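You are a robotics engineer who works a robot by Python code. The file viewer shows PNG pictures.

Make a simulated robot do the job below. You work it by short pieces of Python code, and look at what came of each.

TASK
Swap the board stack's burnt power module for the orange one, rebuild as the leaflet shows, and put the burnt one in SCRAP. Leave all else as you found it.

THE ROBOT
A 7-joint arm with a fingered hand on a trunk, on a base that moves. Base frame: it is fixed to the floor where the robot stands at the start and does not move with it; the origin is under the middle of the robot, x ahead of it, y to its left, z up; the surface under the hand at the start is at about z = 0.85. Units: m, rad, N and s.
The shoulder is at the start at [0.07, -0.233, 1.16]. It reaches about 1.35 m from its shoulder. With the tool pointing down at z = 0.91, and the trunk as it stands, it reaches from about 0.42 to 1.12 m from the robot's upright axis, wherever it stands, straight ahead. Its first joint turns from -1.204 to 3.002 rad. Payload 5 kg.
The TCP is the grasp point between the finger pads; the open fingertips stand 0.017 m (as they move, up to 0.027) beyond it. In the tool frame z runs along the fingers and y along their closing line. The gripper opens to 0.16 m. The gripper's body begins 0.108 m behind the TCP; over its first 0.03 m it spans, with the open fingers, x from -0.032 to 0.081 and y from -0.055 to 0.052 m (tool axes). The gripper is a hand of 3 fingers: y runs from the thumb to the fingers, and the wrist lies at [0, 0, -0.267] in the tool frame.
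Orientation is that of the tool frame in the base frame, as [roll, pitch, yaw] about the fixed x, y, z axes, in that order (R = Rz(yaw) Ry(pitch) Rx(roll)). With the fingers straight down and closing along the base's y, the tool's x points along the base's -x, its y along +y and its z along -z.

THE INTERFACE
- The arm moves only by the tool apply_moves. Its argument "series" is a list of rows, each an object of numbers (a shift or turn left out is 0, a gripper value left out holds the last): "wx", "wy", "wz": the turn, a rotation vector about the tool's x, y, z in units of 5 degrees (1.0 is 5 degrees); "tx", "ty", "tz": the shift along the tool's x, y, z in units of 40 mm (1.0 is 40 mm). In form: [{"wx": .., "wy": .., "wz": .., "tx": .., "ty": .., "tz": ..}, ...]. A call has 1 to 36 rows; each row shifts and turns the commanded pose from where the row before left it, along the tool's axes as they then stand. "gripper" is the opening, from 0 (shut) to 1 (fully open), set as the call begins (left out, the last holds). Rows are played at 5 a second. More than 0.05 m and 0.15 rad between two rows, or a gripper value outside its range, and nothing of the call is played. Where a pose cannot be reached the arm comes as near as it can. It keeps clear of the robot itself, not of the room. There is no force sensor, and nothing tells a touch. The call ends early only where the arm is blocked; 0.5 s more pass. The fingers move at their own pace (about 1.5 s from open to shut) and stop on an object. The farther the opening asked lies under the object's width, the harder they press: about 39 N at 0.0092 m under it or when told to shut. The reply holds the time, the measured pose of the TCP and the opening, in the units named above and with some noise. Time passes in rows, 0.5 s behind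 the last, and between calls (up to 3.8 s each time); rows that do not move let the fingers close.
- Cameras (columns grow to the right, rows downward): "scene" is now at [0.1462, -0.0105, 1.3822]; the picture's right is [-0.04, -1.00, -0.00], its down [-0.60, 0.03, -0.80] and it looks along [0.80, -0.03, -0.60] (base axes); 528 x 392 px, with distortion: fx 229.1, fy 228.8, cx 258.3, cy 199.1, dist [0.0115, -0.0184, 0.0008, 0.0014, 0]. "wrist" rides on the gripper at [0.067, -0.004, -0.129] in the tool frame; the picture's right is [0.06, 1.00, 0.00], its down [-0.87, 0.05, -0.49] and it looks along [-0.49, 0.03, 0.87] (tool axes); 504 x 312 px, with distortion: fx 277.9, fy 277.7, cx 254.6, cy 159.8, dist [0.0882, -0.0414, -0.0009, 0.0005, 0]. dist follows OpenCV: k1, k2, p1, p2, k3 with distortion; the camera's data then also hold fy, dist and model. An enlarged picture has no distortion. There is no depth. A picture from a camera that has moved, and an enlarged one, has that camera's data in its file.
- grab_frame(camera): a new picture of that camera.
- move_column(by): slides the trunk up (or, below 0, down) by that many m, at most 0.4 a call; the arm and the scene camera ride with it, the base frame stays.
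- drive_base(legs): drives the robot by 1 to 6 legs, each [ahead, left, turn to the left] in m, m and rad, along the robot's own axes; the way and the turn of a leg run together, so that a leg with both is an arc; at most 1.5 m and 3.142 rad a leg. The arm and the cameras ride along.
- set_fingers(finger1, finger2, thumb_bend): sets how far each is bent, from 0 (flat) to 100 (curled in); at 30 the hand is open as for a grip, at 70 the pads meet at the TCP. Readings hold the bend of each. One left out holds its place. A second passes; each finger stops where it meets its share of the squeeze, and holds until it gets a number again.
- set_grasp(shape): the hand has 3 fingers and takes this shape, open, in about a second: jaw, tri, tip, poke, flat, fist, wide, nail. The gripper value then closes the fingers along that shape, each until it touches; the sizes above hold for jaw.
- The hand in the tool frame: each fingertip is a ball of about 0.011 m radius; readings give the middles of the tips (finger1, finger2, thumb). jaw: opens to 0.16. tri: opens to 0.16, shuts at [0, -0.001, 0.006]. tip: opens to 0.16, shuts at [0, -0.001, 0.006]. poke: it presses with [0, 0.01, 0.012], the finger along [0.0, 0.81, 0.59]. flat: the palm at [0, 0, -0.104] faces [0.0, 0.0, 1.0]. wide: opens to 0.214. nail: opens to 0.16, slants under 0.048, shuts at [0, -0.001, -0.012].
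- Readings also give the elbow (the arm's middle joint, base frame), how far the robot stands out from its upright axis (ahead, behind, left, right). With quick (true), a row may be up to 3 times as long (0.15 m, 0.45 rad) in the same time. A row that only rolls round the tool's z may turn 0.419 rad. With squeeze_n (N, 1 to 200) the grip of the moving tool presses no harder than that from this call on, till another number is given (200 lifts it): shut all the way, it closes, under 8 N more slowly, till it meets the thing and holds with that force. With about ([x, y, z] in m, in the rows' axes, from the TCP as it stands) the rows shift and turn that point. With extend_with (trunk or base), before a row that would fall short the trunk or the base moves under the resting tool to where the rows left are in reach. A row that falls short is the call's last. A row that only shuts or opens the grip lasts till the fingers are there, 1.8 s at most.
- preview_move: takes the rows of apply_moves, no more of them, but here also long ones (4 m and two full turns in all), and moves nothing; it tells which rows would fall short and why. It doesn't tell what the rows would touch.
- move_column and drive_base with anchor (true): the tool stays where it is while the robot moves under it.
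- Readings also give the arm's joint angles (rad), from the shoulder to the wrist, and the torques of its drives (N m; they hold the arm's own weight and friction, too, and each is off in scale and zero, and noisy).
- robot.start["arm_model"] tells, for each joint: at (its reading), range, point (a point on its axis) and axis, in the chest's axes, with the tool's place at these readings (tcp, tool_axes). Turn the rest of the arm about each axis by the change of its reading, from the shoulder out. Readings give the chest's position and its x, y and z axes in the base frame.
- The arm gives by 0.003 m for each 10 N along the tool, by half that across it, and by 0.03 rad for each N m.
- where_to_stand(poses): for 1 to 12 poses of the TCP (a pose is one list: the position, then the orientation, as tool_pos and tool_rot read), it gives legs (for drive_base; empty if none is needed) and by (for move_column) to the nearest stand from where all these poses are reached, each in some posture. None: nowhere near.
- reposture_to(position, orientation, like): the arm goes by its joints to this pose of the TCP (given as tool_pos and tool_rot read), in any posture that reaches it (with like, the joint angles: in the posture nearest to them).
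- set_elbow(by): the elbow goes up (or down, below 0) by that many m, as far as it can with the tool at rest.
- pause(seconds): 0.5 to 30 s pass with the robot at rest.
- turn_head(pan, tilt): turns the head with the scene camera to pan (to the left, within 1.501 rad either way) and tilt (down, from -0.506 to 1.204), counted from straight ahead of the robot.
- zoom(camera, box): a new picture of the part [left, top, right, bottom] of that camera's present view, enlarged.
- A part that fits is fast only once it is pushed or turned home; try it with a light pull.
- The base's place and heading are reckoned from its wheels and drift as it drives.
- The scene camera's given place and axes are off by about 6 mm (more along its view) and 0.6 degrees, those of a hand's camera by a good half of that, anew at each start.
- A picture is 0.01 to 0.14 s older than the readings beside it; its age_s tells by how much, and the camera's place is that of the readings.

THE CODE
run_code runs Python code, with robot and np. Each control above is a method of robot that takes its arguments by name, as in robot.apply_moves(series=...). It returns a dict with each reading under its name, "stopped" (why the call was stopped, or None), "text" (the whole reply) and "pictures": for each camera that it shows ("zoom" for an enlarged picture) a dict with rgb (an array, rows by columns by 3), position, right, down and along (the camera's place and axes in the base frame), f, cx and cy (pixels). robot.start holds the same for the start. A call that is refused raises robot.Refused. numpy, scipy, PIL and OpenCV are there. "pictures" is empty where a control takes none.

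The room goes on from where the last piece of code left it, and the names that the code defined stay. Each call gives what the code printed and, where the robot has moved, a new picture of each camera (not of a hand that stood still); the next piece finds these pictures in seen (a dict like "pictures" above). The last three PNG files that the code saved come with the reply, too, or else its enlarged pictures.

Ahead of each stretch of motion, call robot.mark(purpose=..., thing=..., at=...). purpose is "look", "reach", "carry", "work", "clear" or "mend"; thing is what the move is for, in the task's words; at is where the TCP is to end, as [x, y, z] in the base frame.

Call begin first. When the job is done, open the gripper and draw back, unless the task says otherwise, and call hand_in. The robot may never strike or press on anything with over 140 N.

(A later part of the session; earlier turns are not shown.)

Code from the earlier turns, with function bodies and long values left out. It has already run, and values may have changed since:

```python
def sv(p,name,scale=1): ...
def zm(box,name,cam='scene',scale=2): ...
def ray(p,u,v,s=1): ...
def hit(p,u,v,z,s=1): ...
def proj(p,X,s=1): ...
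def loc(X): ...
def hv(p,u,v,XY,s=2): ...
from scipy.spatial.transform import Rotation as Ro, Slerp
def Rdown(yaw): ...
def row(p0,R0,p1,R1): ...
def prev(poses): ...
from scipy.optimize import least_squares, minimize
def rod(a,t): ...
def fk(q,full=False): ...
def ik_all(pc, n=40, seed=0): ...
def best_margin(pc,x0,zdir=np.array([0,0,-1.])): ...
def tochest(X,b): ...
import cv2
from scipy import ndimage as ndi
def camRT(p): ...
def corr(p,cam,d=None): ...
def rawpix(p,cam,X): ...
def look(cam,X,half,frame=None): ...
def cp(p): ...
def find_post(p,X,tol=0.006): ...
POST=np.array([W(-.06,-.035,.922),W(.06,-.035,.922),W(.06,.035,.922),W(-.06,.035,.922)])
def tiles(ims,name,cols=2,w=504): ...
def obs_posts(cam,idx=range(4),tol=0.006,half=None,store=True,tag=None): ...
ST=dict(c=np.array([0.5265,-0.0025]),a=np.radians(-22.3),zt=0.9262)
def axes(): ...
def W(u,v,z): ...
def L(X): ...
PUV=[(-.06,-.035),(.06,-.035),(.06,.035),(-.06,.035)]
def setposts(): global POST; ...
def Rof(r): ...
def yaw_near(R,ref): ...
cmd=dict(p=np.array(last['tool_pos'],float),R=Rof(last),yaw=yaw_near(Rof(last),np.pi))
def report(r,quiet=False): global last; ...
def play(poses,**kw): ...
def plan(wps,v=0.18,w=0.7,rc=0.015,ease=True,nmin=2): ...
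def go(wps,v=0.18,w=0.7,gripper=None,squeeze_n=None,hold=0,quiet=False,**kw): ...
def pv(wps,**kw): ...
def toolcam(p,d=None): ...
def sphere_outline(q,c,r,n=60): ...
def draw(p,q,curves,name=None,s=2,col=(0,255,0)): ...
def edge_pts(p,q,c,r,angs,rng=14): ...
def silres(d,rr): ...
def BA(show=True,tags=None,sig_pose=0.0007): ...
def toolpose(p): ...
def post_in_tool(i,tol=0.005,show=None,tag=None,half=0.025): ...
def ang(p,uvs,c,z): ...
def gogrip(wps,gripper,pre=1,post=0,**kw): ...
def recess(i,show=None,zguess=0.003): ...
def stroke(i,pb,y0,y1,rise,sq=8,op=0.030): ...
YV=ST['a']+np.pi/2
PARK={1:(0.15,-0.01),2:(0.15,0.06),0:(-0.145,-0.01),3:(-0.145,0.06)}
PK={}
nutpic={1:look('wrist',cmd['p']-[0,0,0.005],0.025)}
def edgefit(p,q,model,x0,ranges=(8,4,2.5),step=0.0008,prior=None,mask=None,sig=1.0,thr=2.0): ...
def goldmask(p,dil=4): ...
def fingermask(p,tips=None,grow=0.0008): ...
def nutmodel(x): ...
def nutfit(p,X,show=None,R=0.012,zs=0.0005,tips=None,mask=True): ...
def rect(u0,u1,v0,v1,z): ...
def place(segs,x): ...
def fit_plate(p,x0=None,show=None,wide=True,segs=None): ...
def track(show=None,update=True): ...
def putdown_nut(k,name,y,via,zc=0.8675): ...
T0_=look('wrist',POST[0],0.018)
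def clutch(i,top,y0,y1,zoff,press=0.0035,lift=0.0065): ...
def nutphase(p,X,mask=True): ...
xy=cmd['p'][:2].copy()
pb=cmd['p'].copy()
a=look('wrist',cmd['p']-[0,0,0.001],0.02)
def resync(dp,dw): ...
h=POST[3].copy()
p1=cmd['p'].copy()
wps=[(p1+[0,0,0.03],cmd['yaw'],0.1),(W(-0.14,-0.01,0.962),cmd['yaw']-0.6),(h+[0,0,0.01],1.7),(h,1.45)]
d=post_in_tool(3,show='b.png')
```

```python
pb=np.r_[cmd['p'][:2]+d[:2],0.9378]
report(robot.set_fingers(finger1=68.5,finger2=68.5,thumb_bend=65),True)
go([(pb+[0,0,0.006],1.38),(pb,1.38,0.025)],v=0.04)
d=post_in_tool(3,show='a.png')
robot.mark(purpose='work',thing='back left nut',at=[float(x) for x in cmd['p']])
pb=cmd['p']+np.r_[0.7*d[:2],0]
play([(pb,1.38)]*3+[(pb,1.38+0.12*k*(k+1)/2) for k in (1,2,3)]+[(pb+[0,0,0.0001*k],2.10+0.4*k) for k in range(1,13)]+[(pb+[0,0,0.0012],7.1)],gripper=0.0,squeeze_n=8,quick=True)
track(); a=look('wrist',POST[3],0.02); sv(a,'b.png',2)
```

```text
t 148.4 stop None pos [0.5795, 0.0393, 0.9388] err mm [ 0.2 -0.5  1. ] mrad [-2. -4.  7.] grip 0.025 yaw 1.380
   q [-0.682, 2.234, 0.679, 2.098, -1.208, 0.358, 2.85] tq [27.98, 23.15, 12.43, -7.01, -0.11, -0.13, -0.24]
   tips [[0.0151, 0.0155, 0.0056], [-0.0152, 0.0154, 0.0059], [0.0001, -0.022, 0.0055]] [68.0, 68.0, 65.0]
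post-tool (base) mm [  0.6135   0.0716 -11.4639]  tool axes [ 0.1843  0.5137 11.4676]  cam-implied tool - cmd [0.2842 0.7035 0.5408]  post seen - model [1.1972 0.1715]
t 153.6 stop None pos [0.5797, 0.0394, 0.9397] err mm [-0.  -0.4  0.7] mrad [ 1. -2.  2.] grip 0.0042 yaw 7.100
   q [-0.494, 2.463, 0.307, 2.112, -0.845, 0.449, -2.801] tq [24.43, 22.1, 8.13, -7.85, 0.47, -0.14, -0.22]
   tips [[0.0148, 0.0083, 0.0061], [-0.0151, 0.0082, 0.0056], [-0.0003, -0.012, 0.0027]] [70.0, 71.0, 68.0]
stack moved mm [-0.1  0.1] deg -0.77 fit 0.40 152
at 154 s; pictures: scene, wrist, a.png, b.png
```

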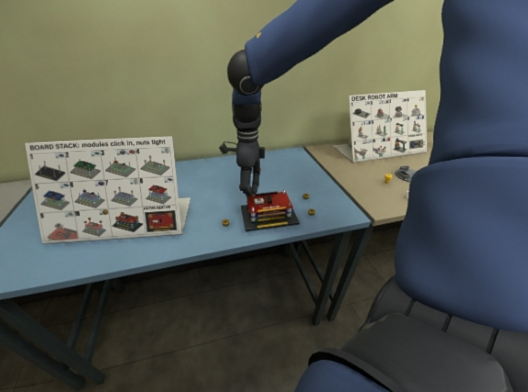

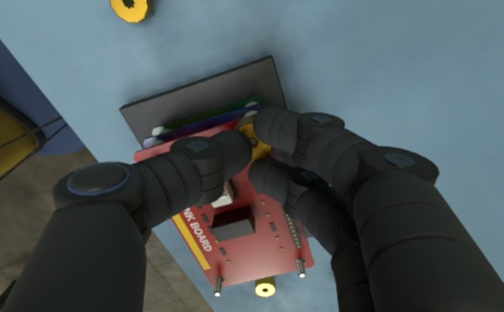

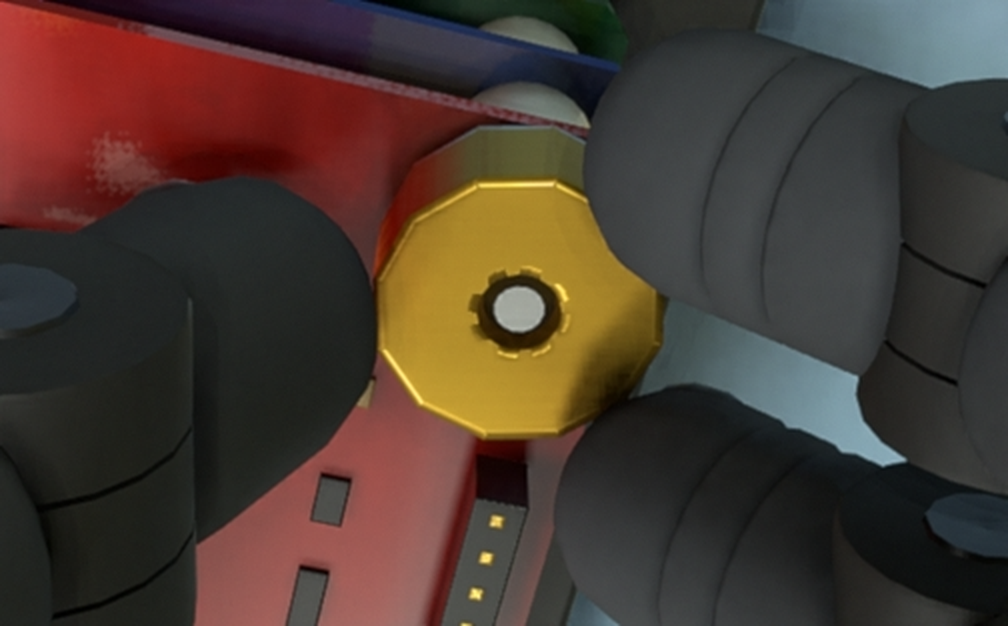

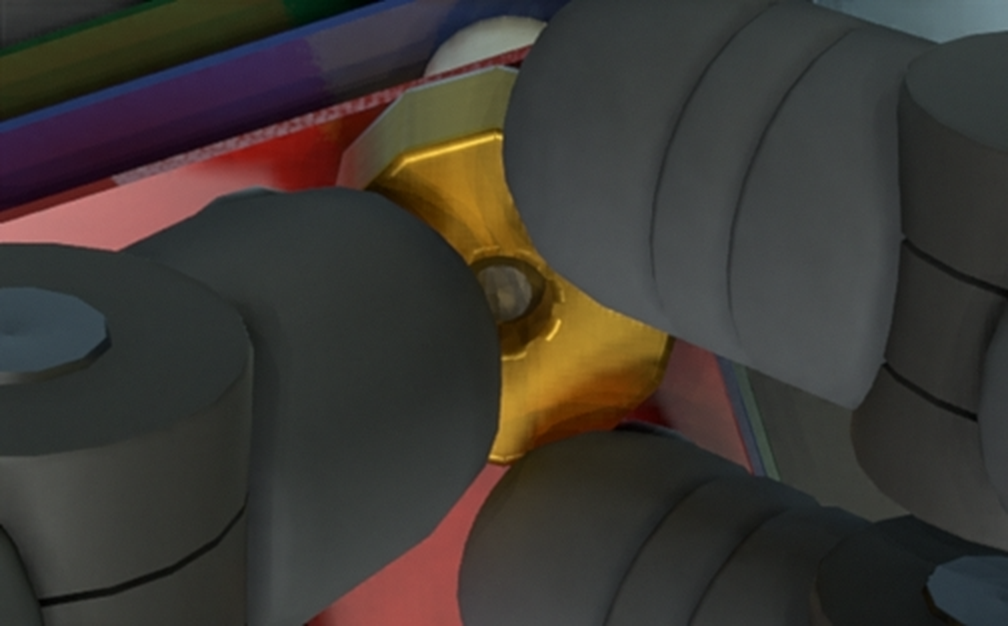

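```python
def clutch(i,top,y0,y1,press=0.0135,lift=0.0225):
    """lift off, wind to y0, press the shut tips on the nut's top, turn to y1; top = nut top at the start"""
    xy=cmd['p'][:2].copy(); yc=cmd['yaw']; rise=(y1-y0)/(2*np.pi)*0.001; P=lambda z:np.r_[xy,top+z]
    go([(P(lift),yc,0.03),(P(lift),y0),(P(press),y0,0.03)],w=2.1,quiet=True)
    go([(P(press+rise),y1)],w=2.1); track()
clutch(3,0.9282,1.38,7.1)
clutch(3,0.9291,1.38,7.1)
clutch(3,0.9300,1.38,3.78)
xy=cmd['p'][:2].copy()
go([(np.r_[xy,0.951],3.78)],v=0.05,quiet=True)
go([(np.r_[xy,0.950],3.45)],gripper=0.028/0.16,hold=2)
a=look('wrist',POST[3]+[0,0,0.003],0.018); print(nutphase(a,POST[3]+[0,0,0.0035])); print('recess',recess(3,'a.png',0.003)); d=post_in_tool(3,show='b.png')
```

```text
t 161.8 stop None pos [0.5795, 0.0402, 0.9455] err mm [-0.2  0.4  2.9] mrad [ 3. -5. -6.] grip 0.0002 yaw 7.100
   q [-0.494, 2.447, 0.332, 2.112, -0.874, 0.452, -2.798] tq [23.82, 22.76, 7.24, -7.9, -0.21, -0.07, -0.22]
   tips [[0.0151, 0.0053, 0.0057], [-0.0154, 0.005, 0.0063], [0.0007, -0.0078, 0.004]] [72.0, 72.0, 70.0]
stack moved mm [0.3 0.2] deg 0.06 fit 0.38 150
t 169.8 stop None pos [0.5794, 0.0399, 0.9456] err mm [-0.3  0.1  2.1] mrad [ 1.  1. -4.] grip 0.0002 yaw 7.100
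   q [-0.503, 2.436, 0.344, 2.108, -0.888, 0.452, -2.805] tq [25.23, 23.0, 8.68, -7.58, -0.03, -0.06, -0.18]
   tips [[0.0151, 0.003, 0.0045], [-0.0143, 0.0037, 0.0044], [0.0002, -0.0072, 0.0028]] [72.0, 72.0, 71.0]
stack moved mm [ 0.3 -0.2] deg 0.05 fit 0.40 162
t 176.1 stop None pos [0.579, 0.039, 0.9476] err mm [-0.7 -0.8  3.7] mrad [-1.  3.  3.] grip 0.0002 yaw 3.780
   q [-0.583, 2.32, 0.527, 2.098, -1.086, 0.414, 0.469] tq [25.75, 23.02, 10.01, -7.12, 0.11, -0.38, -0.2]
   tips [[0.0146, 0.0045, 0.005], [-0.0143, 0.0037, 0.0044], [0.0002, -0.0072, 0.0028]] [72.0, 72.0, 70.0]
stack moved mm [-0.3 -0.1] deg 0.07 fit 0.47 160
t 178.2 stop None pos [0.5793, 0.0396, 0.9512] err mm [-0.4 -0.2  1.2] mrad [-3.  3.  4.] grip 0.0281 yaw 3.450
   q [-0.583, 2.311, 0.545, 2.096, -1.107, 0.417, 0.794] tq [27.05, 23.99, 11.19, -8.04, -0.12, -0.09, -0.23]
   tips [[0.0149, 0.0236, 0.0073], [-0.0147, 0.0249, 0.0075], [-0.0003, -0.0263, 0.0053]] [63.0, 63.0, 63.0]
(np.float64(1.8378868267399113), np.float64(1.2390560887187867), np.float64(0.36798343693746216), array([0.5784, 0.0398, 0.9304]))
recess 2.269187484183366
post-tool (base) mm [ -0.1975  -0.3492 -24.2272]  tool axes [ 0.1904 -0.2346 24.2287]  cam-implied tool - cmd [-0.8107  0.464   1.1041]  post seen - model [-0.9266  0.0625]
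at 178 s; pictures: scene, wrist, a.png, b.png
```

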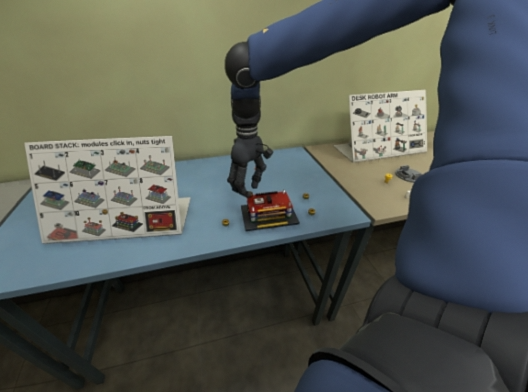

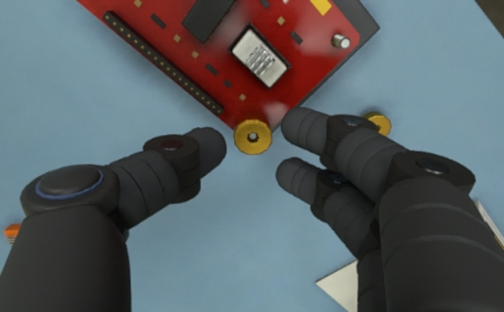

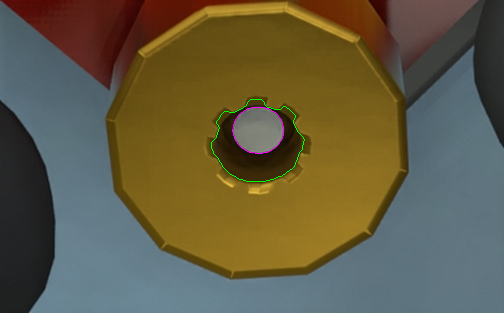

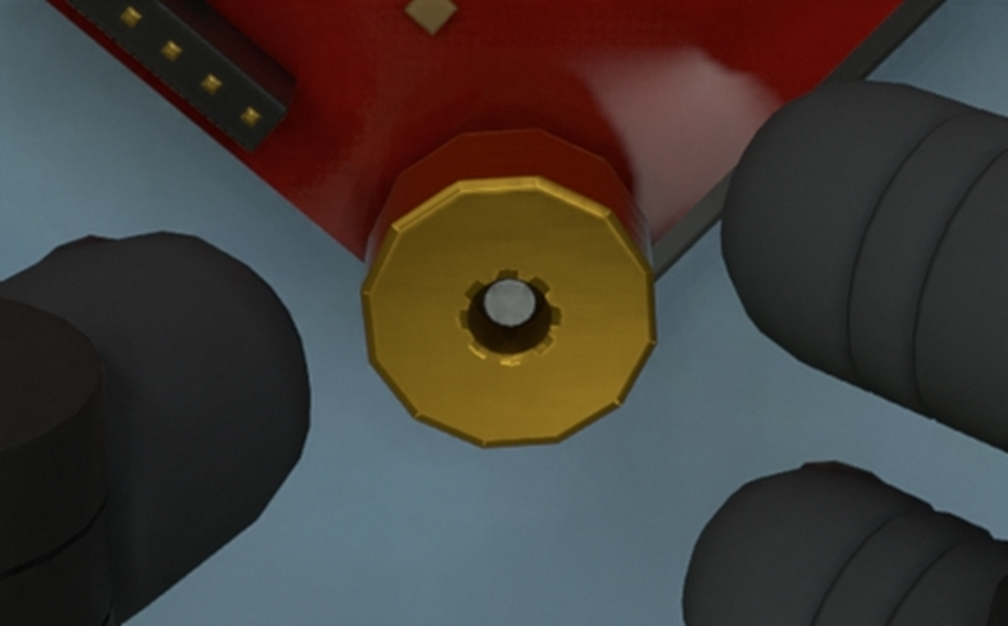

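```python
def recess2(i,zg=0.003,p=None,show=None):
    p=p or look('wrist',POST[i]+[0,0,zg],0.016); q=cp(p); im=cv2.GaussianBlur(p['rgb'].astype(np.float32),(0,0),1.0)
    a12,a8,_,c=nutphase(p,POST[i]+[0,0,zg],mask=False)
    # notch ring centre: fit a circle to the dark hole's far half; post: fit a 2 mm circle to its far edge
    circ=lambda x,r,z,ang:[(np.r_[x[0]+r*np.cos(t),x[1]+r*np.sin(t),z],np.r_[x[0]+r*np.cos(t+0.2),x[1]+r*np.sin(t+0.2),z]) for t in ang]
    hd=np.arctan2(*(c-q['position'])[1::-1]); mm=p['f']/((c-q['position'])@q['along'])*0.001
    cc=proj(q,c); yy,xx=np.mgrid[:im.shape[0],:im.shape[1]]; mx=im.max(2); mn=im.min(2)
    g=ndi.binary_opening(((mx-mn)<0.3*mx)&(mn>35)&(np.hypot(xx-cc[0],yy-cc[1])<3.6*mm),iterations=2); gy,gx=np.nonzero(g)
    X0=hit(q,gx.mean(),gy.mean(),POST[i][2])
    x,_,_=edgefit(p,q,lambda x:circ(x,0.002,POST[i][2],hd+np.arange(-1.9,1.8,0.2)),X0[:2],ranges=(0.6*mm,0.4*mm,0.3*mm),step=0.0002)
    o,dd=ray(q,*cc); t=((x-o[:2])@dd[:2])/(dd[:2]@dd[:2])
    if show: draw(p,q,[[s[0] for s in circ(x,0.002,POST[i][2],np.arange(0,6.5,0.2))],[c]],show)
    ph=min(((a12+30*k) for k in range(3)),key=lambda f:abs((f-a8+22.5)%45-22.5))
    return round((o[2]+t*dd[2]-POST[i][2])*1000,2),round(ph,1)
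print('BL',recess2(3,show='a.png'))
_P=POST.copy(); POST[0]=[0.5143,0.0651,0.9269]; print('FL home',recess2(0,0.0004,T0_)); POST=_P
```

```text
BL (np.float64(2.81), np.float64(1.9))
FL home (np.float64(0.54), np.float64(89.9))
at 178 s; pictures: a.png
```

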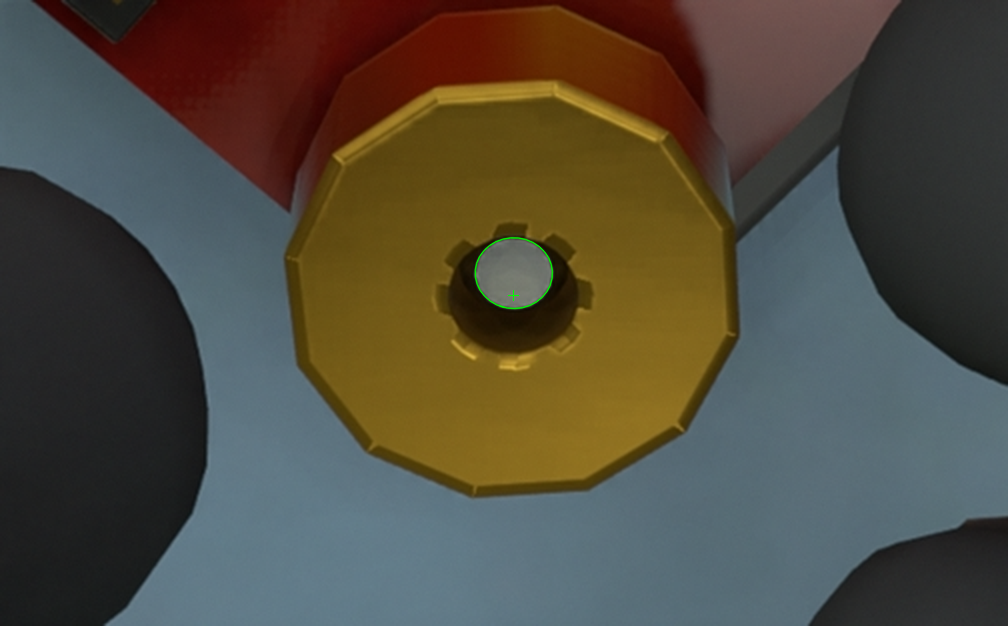

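```python
robot.mark(purpose='mend',thing='back left nut',at=[float(x) for x in POST[3]+[0,0,0.011]])
pb=np.r_[cmd['p'][:2]+d[:2],0.9375]
go([(pb+[0,0,0.011],1.38)],w=2.05,quiet=True)
report(robot.set_fingers(finger1=67.5,finger2=67.5,thumb_bend=64.3),True)
go([(pb,1.38,0.03)],quiet=True); d=post_in_tool(3)
robot.mark(purpose='work',thing='back left nut',at=[float(x) for x in cmd['p']])
gogrip([(pb+[0,0,0.0004],6.45)],gripper=0.0,squeeze_n=7,w=2.0)
a=look('wrist',POST[3],0.02); sv(a,'b.png',2); track()
```

```text
post-tool (base) mm [ -0.008    0.4042 -12.8965]  tool axes [ 0.4278 -0.0999 12.8953]  cam-implied tool - cmd [0.2564 2.3492 2.2733]  post seen - model [0.1326 2.3519]
t 186.0 stop None pos [0.5798, 0.0395, 0.9398] err mm [0.3 0.  1.9] mrad [-2. -0.  6.] grip 0.0096 yaw 6.450
   q [-0.517, 2.421, 0.363, 2.108, -0.911, 0.436, -2.168] tq [25.16, 23.0, 8.92, -6.89, -0.05, 0.18, -0.2]
   tips [[0.0153, 0.0095, 0.0063], [-0.0155, 0.0094, 0.0059], [0.0003, -0.0192, 0.0045]] [70.0, 70.0, 66.0]
stack moved mm [-0.3 -0.2] deg 0.87 fit 0.41 138
at 186 s; pictures: scene, wrist, b.png
```

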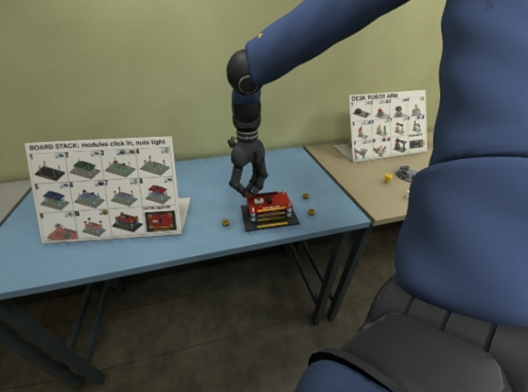

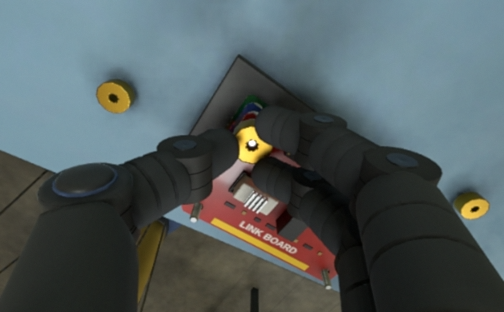

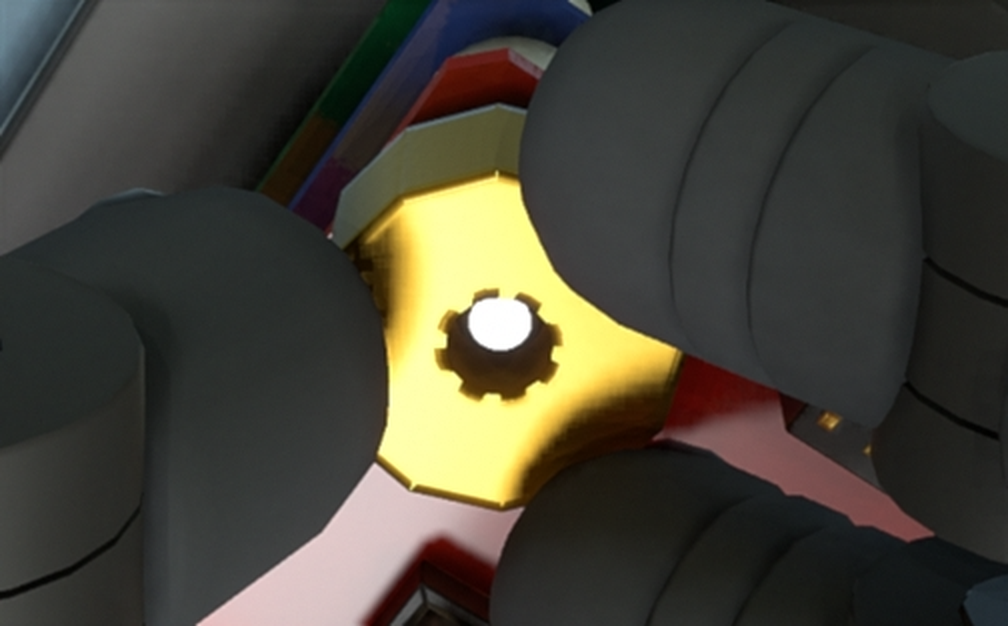

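```python
xy=cmd['p'][:2].copy()
report(robot.set_fingers(finger1=67,finger2=67,thumb_bend=63.8),True)
go([(np.r_[xy,0.947],6.45,0.04)],quiet=True)
go([(np.r_[xy,0.947],3.42)],w=2.05,gripper=0.027/0.16)
track('c.png'); print(recess2(3,0.0035,show='a.png')); d=post_in_tool(3)
```

```text
t 190.5 stop None pos [0.5795, 0.0395, 0.9487] err mm [-0.   0.   1.7] mrad [-1. -3. -2.] grip 0.0272 yaw 3.420
   q [-0.667, 2.239, 0.677, 2.093, -1.216, 0.375, 0.813] tq [27.41, 24.28, 12.07, -7.15, -0.19, 0.0, -0.23]
   tips [[0.0146, 0.0241, 0.0067], [-0.0154, 0.0242, 0.0073], [-0.0001, -0.026, 0.0037]] [63.0, 63.0, 63.0]
stack moved mm [-0.2 -0.3] deg -0.06 fit 0.39 148
(np.float64(4.08), np.float64(4.1))
post-tool (base) mm [ -0.357    0.2104 -21.7361]  tool axes [ 0.2904  0.2986 21.736 ]  cam-implied tool - cmd [-0.1315  0.1227  1.6129]  post seen - model [ 0.5002 -0.335 ]
at 190 s; pictures: scene, wrist, c.png, a.png
```

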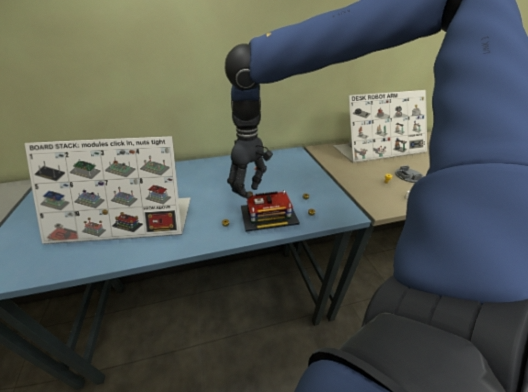

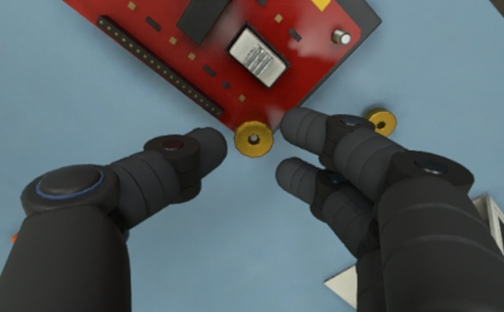

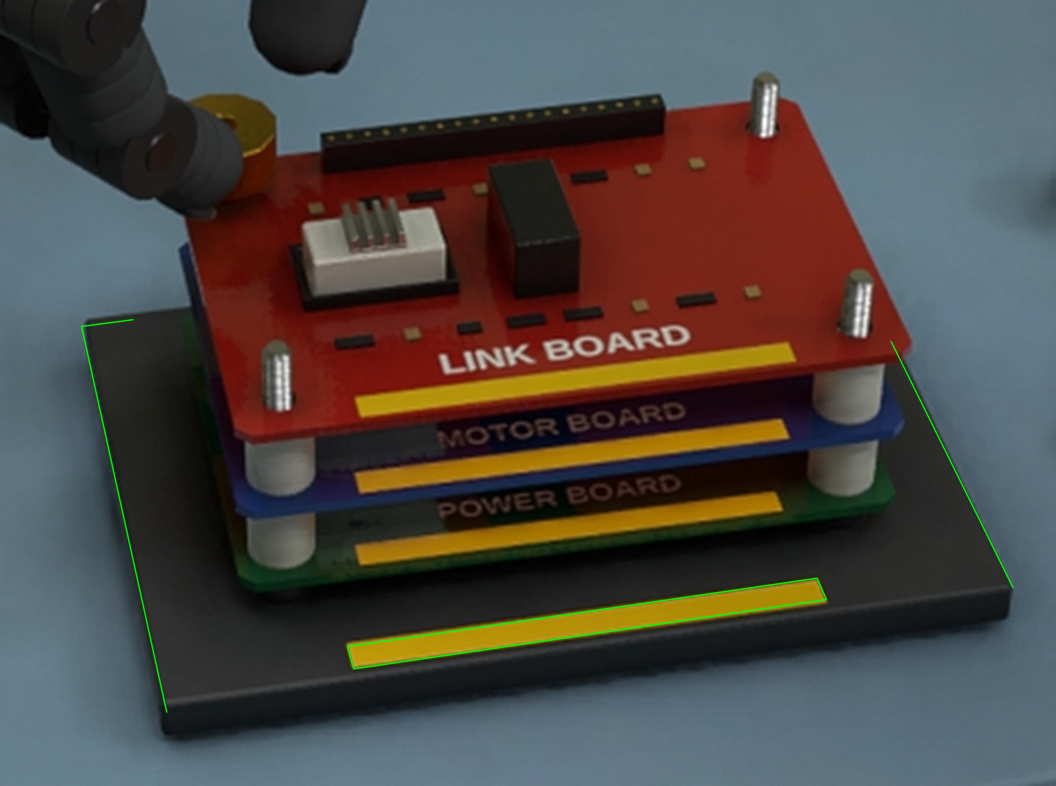

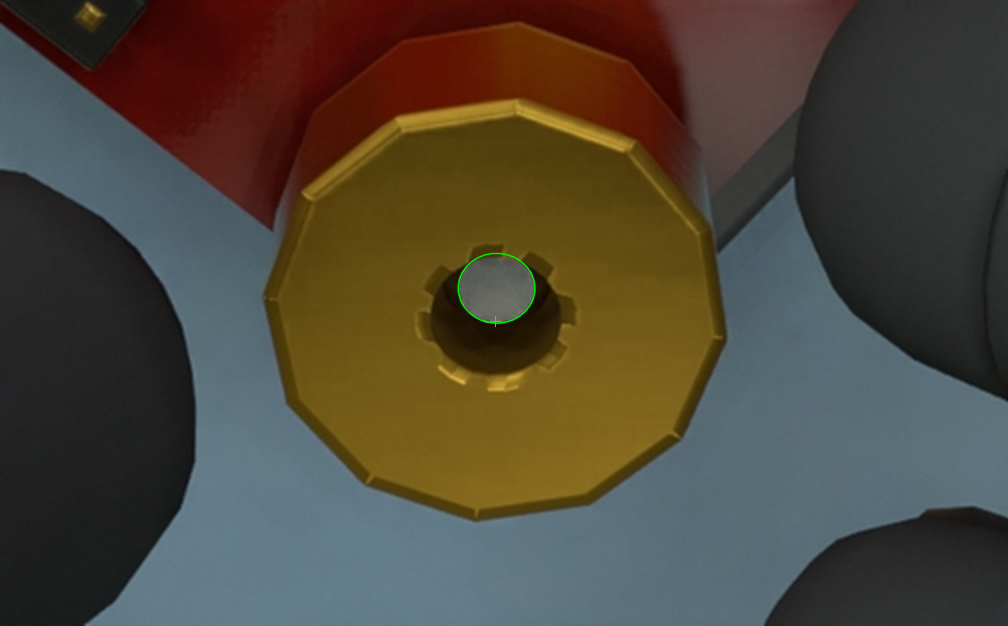

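```python
robot.mark(purpose='carry',thing='back left nut',at=[float(x) for x in W(*PARK[3],0.868)])
pb=np.r_[cmd['p'][:2]+d[:2],0.9320]
go([(pb,3.42)],v=0.04); post_in_tool(3)
gogrip([(pb+[0,0,0.0008],3.68),(pb+[0,0,0.005],3.75,0.015)],gripper=0.0,squeeze_n=8,w=0.7)
track(); a=look('wrist',cmd['p']-[0,0,0.001],0.02); sv(a,'b.png',2)
```

```text
t 191.5 stop None pos [0.579, 0.0393, 0.9337] err mm [-0.2 -0.4  1.7] mrad [-3. -2.  3.] grip 0.0272 yaw 3.420
   q [-0.684, 2.239, 0.67, 2.096, -1.199, 0.356, 0.815] tq [28.41, 23.0, 12.27, -6.29, -0.09, -0.11, -0.24]
   tips [[0.0146, 0.0241, 0.0067], [-0.0154, 0.0242, 0.0073], [-0.0001, -0.026, 0.0037]] [63.0, 63.0, 63.0]
post-tool (base) mm [-0.2332 -0.15   -6.9927]  tool axes [ 0.253  -0.0646  6.9933]  cam-implied tool - cmd [-0.1896  1.876   1.8696]  post seen - model [0.2089 1.2683]
t 193.8 stop None pos [0.5799, 0.04, 0.9395] err mm [0.7 0.3 2.5] mrad [-0. -0.  1.] grip 0.0101 yaw 3.750
   q [-0.667, 2.244, 0.654, 2.096, -1.19, 0.368, 0.487] tq [28.04, 23.83, 12.21, -5.87, -0.37, 0.56, -0.2]
   tips [[0.0158, 0.0126, 0.0058], [-0.0152, 0.0125, 0.0061], [-0.0003, -0.0194, 0.0056]] [69.0, 69.0, 66.0]
stack moved mm [0.4 0.1] deg 0.08 fit 0.51 134
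at 194 s; pictures: scene, wrist, b.png
```

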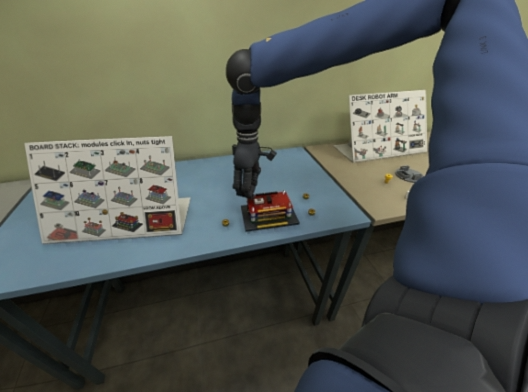

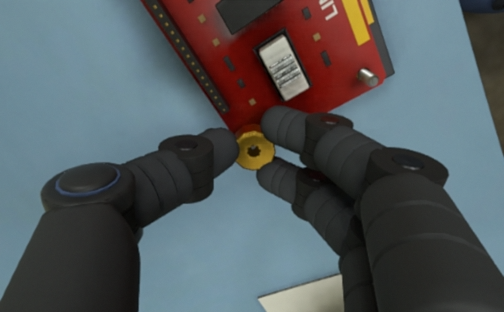

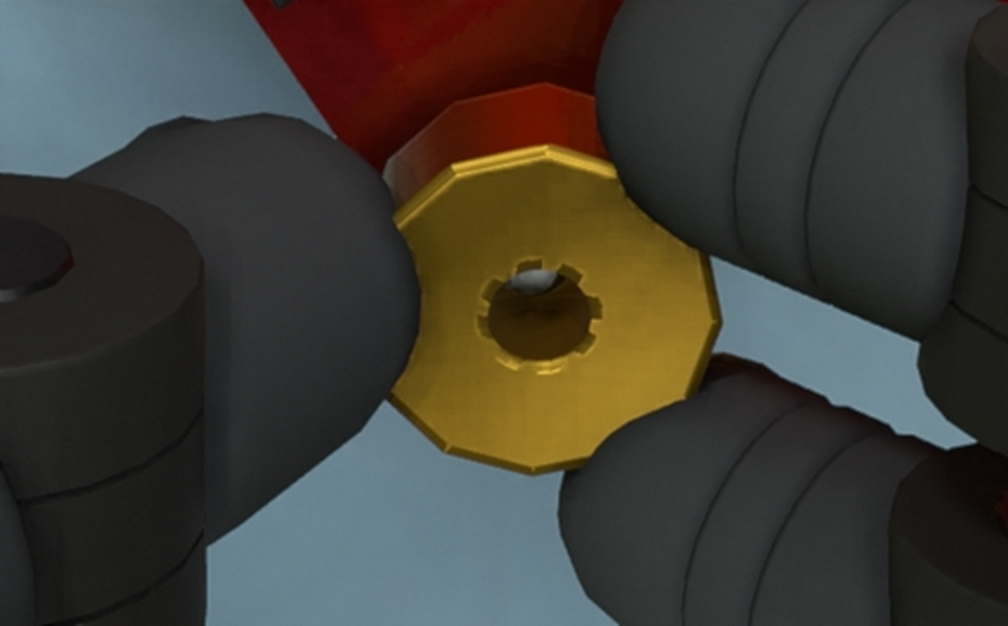

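```python
PARK[3]=(-0.145,0.065)
putdown_nut(3,'back left nut',YV+np.pi,W(-0.13,0.06,0.957),zc=0.8688); sv(nutpic[3],'a.png')
a=look('scene',W(0,0,0.91),0.06); sv(a,'b.png',2); RB0=a
```

```text
11 every row is in reach
t 196.4 stop None pos [0.6363, 0.109, 0.8695] err mm [ 0.  -0.8  0.7] mrad [-3.  2.  1.] grip 0.0102 yaw 4.311
   q [-0.848, 2.414, 0.674, 1.993, -1.037, 0.323, 0.016] tq [34.95, 15.66, 11.73, -6.55, -0.15, -0.12, -0.16]
   tips [[0.0148, 0.0143, 0.0068], [-0.0152, 0.0125, 0.0061], [-0.0003, -0.0194, 0.0056]] [68.0, 69.0, 66.0]
at 198 s; pictures: scene, wrist, a.png, b.png
```

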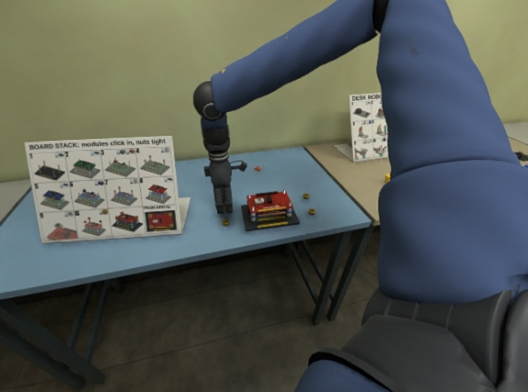

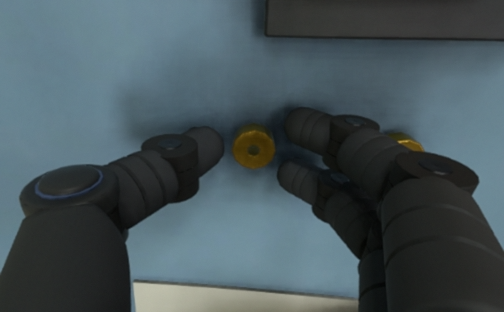

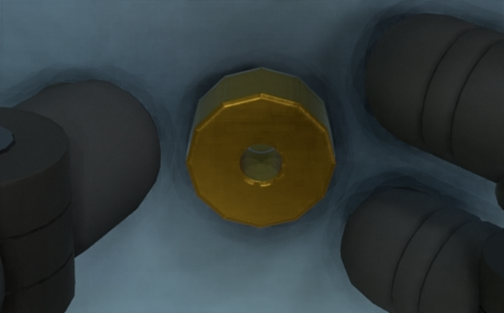

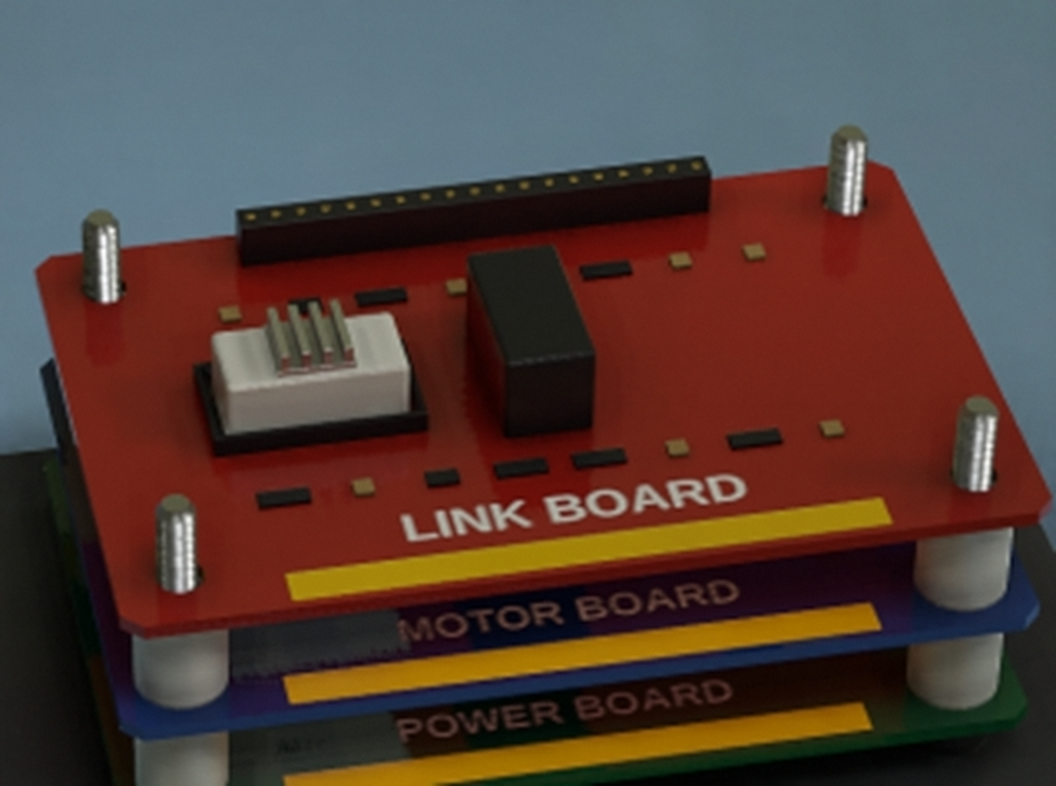

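```python
track()
YB=ST['a']+np.pi
h=W(0,0,0.957)
robot.mark(purpose='reach',thing='red link board',at=[float(x) for x in W(0,0,0.9142)])
p1=cmd['p'].copy()
go([(p1+[0,0,0.045],cmd['yaw'],0.12)],quiet=True)
wps=[(p1+[0,0,0.095]+0.15*(h-p1)*[1,1,0],cmd['yaw']-0.2),(h+[0,0,0.012],YB+0.1),(h,YB)]
pv(wps,w=1.2); go(wps,w=1.2,gripper=1.0)
WB=robot.zoom(camera='wrist',box=[100,20,410,212])['pictures']['zoom']; WB['cam']='wrist'; sv(WB,'a.png',2)
tiles(obs_posts('wrist',tol=0.006,store=False,half=0.012),'b.png')
a=look('scene',cmd['p'],0.11); sv(a,'c.png',2)
```

```text
stack moved mm [-0.3 -0.4] deg -0.47 fit 0.60 179
9 every row is in reach
t 200.9 stop None pos [0.5259, -0.0034, 0.96] err mm [0.9 0.9 3. ] mrad [-0. -3.  3.] grip 0.1599 yaw 2.782
   q [-0.485, 2.164, 0.527, 2.19, -1.225, 0.384, 1.412] tq [22.71, 29.32, 11.95, -6.94, -0.23, -0.02, -0.27]
   tips [[0.0156, 0.0899, 0.0051], [-0.0145, 0.0902, 0.0058], [-0.0003, -0.0916, 0.0048]] [30.0, 30.0, 30.0]
wrist 0 none
wrist 1 area 16.2 [ 0.4712 -0.0458  0.9269] off mm [0.0623 2.4086]
wrist 2 none
wrist 3 none
at 201 s; pictures: scene, wrist, a.png, b.png, c.png
```

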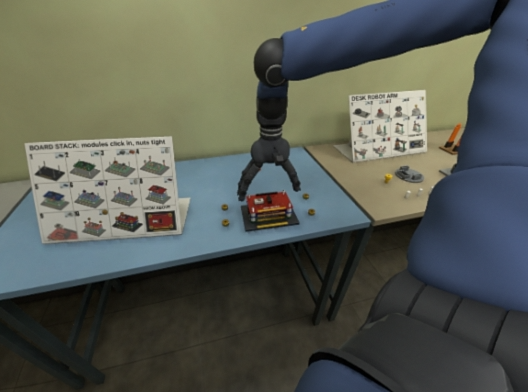

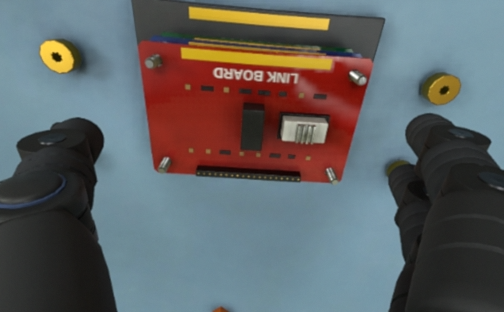

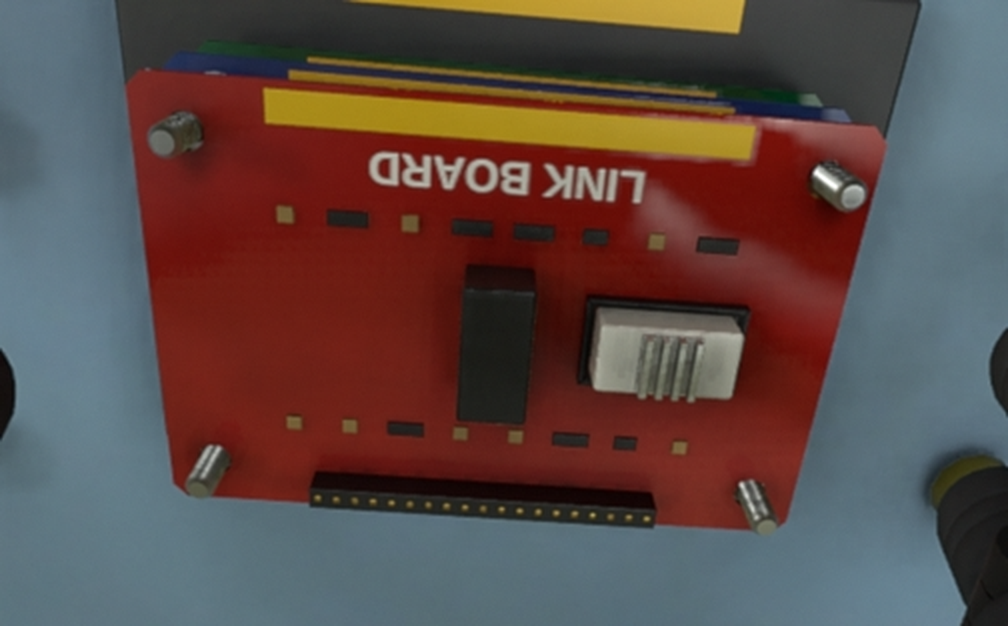

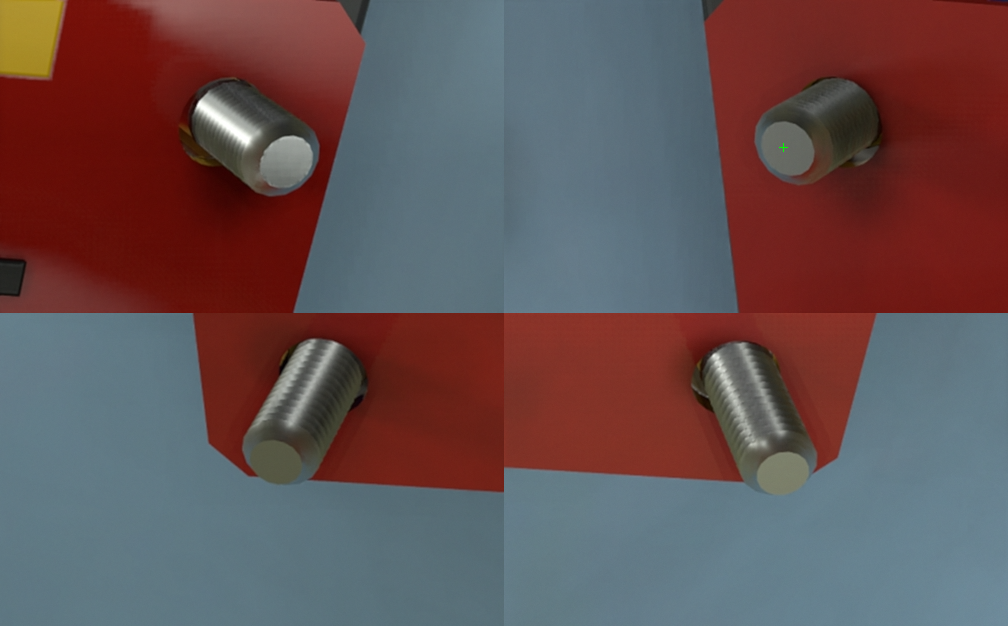

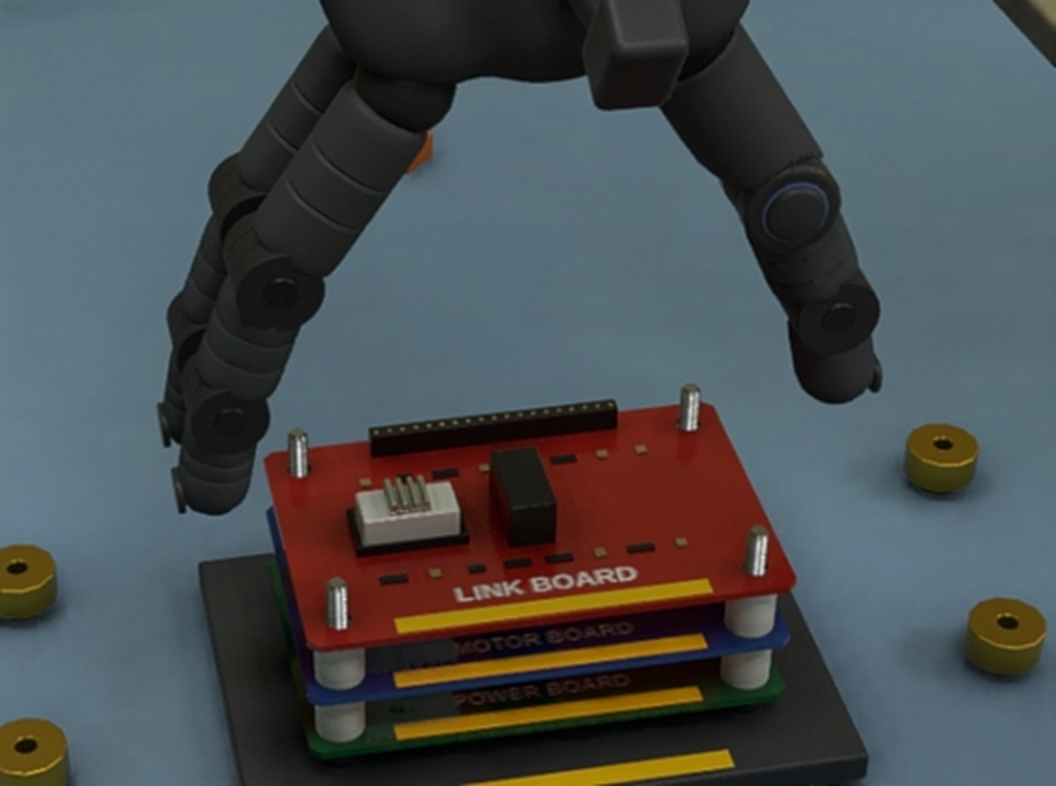

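```python
def circ(c,r,n=20,a0=0,a1=2*np.pi):
    t=np.linspace(a0,a1,n+1); P=np.c_[c[0]+r*np.cos(t),c[1]+r*np.sin(t),np.full(n+1,c[2])]; return [(P[k],P[k+1]) for k in range(n)]
def mmpx(p,X): q=cp(p); return p['f']/((np.array(X)-q['position'])@q['along'])*0.001
def posttop(p,X):
    """centre of a bare post's flat top in the picture (grid search, then edges)"""
    q=cp(p); mm=mmpx(p,X); g=cv2.GaussianBlur(p['rgb'].astype(np.float32),(0,0),0.8)
    t=np.linspace(0,2*np.pi,48,endpoint=False); c0=proj(q,X)
    ring=lambda r:np.array([proj(q,X+[r*np.cos(a),r*np.sin(a),0]) for a in t])-c0
    ri,ro,rc=ring(0.00175),ring(0.00225),ring(0.0008); best=(-1e9,None)
    def smp(P): return np.stack([ndi.map_coordinates(g[...,c],[P[...,1],P[...,0]],order=1,mode='nearest') for c in range(3)],-1)
    ds=np.arange(-3.5,3.51,0.12)*mm; D=np.stack(np.meshgrid(ds,ds),-1).reshape(-1,2)+c0
    I,O,Cc=smp(D[:,None]+ri),smp(D[:,None]+ro),smp(D[:,None]+rc)
    sc=np.minimum(np.linalg.norm(I-O,axis=2),35).mean(1)-1.5*np.linalg.norm(I-Cc.mean(1,keepdims=True),axis=2).mean(1)
    uv=D[sc.argmax()]; X0=hit(q,*uv,X[2])
    x,res,n=edgefit(p,q,lambda y:circ(np.r_[y,X[2]],0.002),X0[:2],ranges=(0.35*mm,0.25*mm),step=0.0003)
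    return proj(q,np.r_[x,X[2]]),sc.max()
def stack_by_posts(show=None,idx=range(4)):
    fr=robot.grab_frame(camera='wrist')['pictures']['wrist']; ob=[]; ims=[]
    for i in idx:
        p=look('wrist',POST[i],0.012,fr)
        if p is None: continue
        uv,s=posttop(p,POST[i]); ob.append((i,cp(p),uv)); im=p['rgb'].copy(); cv2.drawMarker(im,tuple(int(round(x)) for x in uv),(0,255,0),cv2.MARKER_CROSS,14,1); ims.append(im)
    f=lambda x:np.concatenate([(proj(q,place([np.r_[PUV[i],0]],x)[0])-uv)/q['f']*170 for i,q,uv in ob])
    s=least_squares(f,np.r_[ST['c'],ST['a'],ST['zt']],x_scale=0.001); x=s.x; tp,R=toolpose(fr)
    if show: tiles(ims,show,cols=4,w=252)
    rel=np.r_[x[:2],x[3]]-tp
    print('posts: resid mm %.2f'%np.abs(s.fun).max(),'centre-tool',rel*1000,'a %.4f'%x[2],'yaw rel %.4f'%((x[2]-np.arctan2(R[1,0],R[0,0])+np.pi/2)%np.pi-np.pi/2),'world',x[[0,1,3]])
    return x,rel,tp,R
x,rel,tp,R=stack_by_posts('b.png')
q=cp(WB); U_=np.array([np.sin(x[2]),-np.cos(x[2]),0]); V_=np.array([np.cos(x[2]),np.sin(x[2]),0])
for z in (0.0145,0.015,0.0155):
  print(z,[np.round([(hit(q,u,v,x[3]-z,2)-np.r_[x[:2],0])@e*1000 for e in (U_,V_)],1) for u,v in [(126,84),(143,70),(873,126),(886,143),(786,520),(774,529),(186,495),(173,482),(264,88),(266,124),(757,126),(752,161)]])
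```

```text
posts: resid mm 0.01 centre-tool [ -0.0929  -0.2051 -33.1565] a -0.3681 yaw rel -0.0125 world [ 0.5255 -0.0021  0.9269]
0.0145 [array([ 70.5, -41.7]), array([ 67.1, -44.3]), array([-66. , -44.9]), array([-69.2, -42.1]), array([-69.7,  42. ]), array([-67.5,  44.6]), array([67.8, 45.8]), array([70.4, 42.5]), array([ 45.6, -42.9]), array([ 45.6, -36.7]), array([-44.7, -43.2]), array([-45.1, -37. ])]
0.015 [array([ 70.7, -41.6]), array([ 67.3, -44.2]), array([-66.2, -44.8]), array([-69.4, -42. ]), array([-69.9,  42.3]), array([-67.7,  45. ]), array([68. , 46.1]), array([70.6, 42.8]), array([ 45.8, -42.8]), array([ 45.7, -36.6]), array([-44.8, -43.2]), array([-45.2, -36.9])]
0.0155 [array([ 70.8, -41.5]), array([ 67.5, -44.2]), array([-66.4, -44.7]), array([-69.6, -41.9]), array([-70.1,  42.6]), array([-67.9,  45.3]), array([68.2, 46.4]), array([70.8, 43.2]), array([ 45.9, -42.8]), array([ 45.8, -36.5]), array([-44.9, -43.1]), array([-45.3, -36.8])]
at 201 s; pictures: b.png
```

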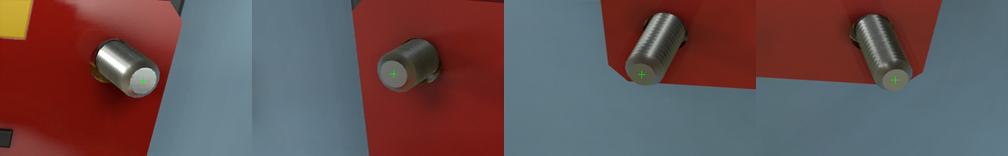

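```python
ST.update(c=np.array([0.5255,-0.0028]),a=-0.3675); setposts()
YB=cmd['yaw']-0.0115
pb=cmd['p']+np.r_[rel[:2],-0.0455]
go([(pb+[0,0,0.008],YB),(pb,YB,0.03)],v=0.07)
x,rel,tp,R=stack_by_posts('b.png')
a=look('scene',W(0,0,0.91),0.085); sv(a,'c.png',2)
```

```text
t 202.4 stop None pos [0.5257, -0.0042, 0.9122] err mm [0.8 0.3 0.7] mrad [-1.  2.  6.] grip 0.1599 yaw 2.770
   q [-0.552, 2.154, 0.503, 2.201, -1.173, 0.309, 1.433] tq [23.15, 27.9, 11.5, -5.95, -0.09, -0.12, -0.26]
   tips [[0.0156, 0.0899, 0.0051], [-0.0145, 0.0902, 0.0058], [-0.0003, -0.0916, 0.0048]] [30.0, 30.0, 30.0]
posts: resid mm 0.03 centre-tool [ 0.8452  0.6264 13.3154] a -0.3694 yaw rel -0.0026 world [ 0.5247 -0.0035  0.925 ]
at 202 s; pictures: scene, wrist, b.png, c.png
```

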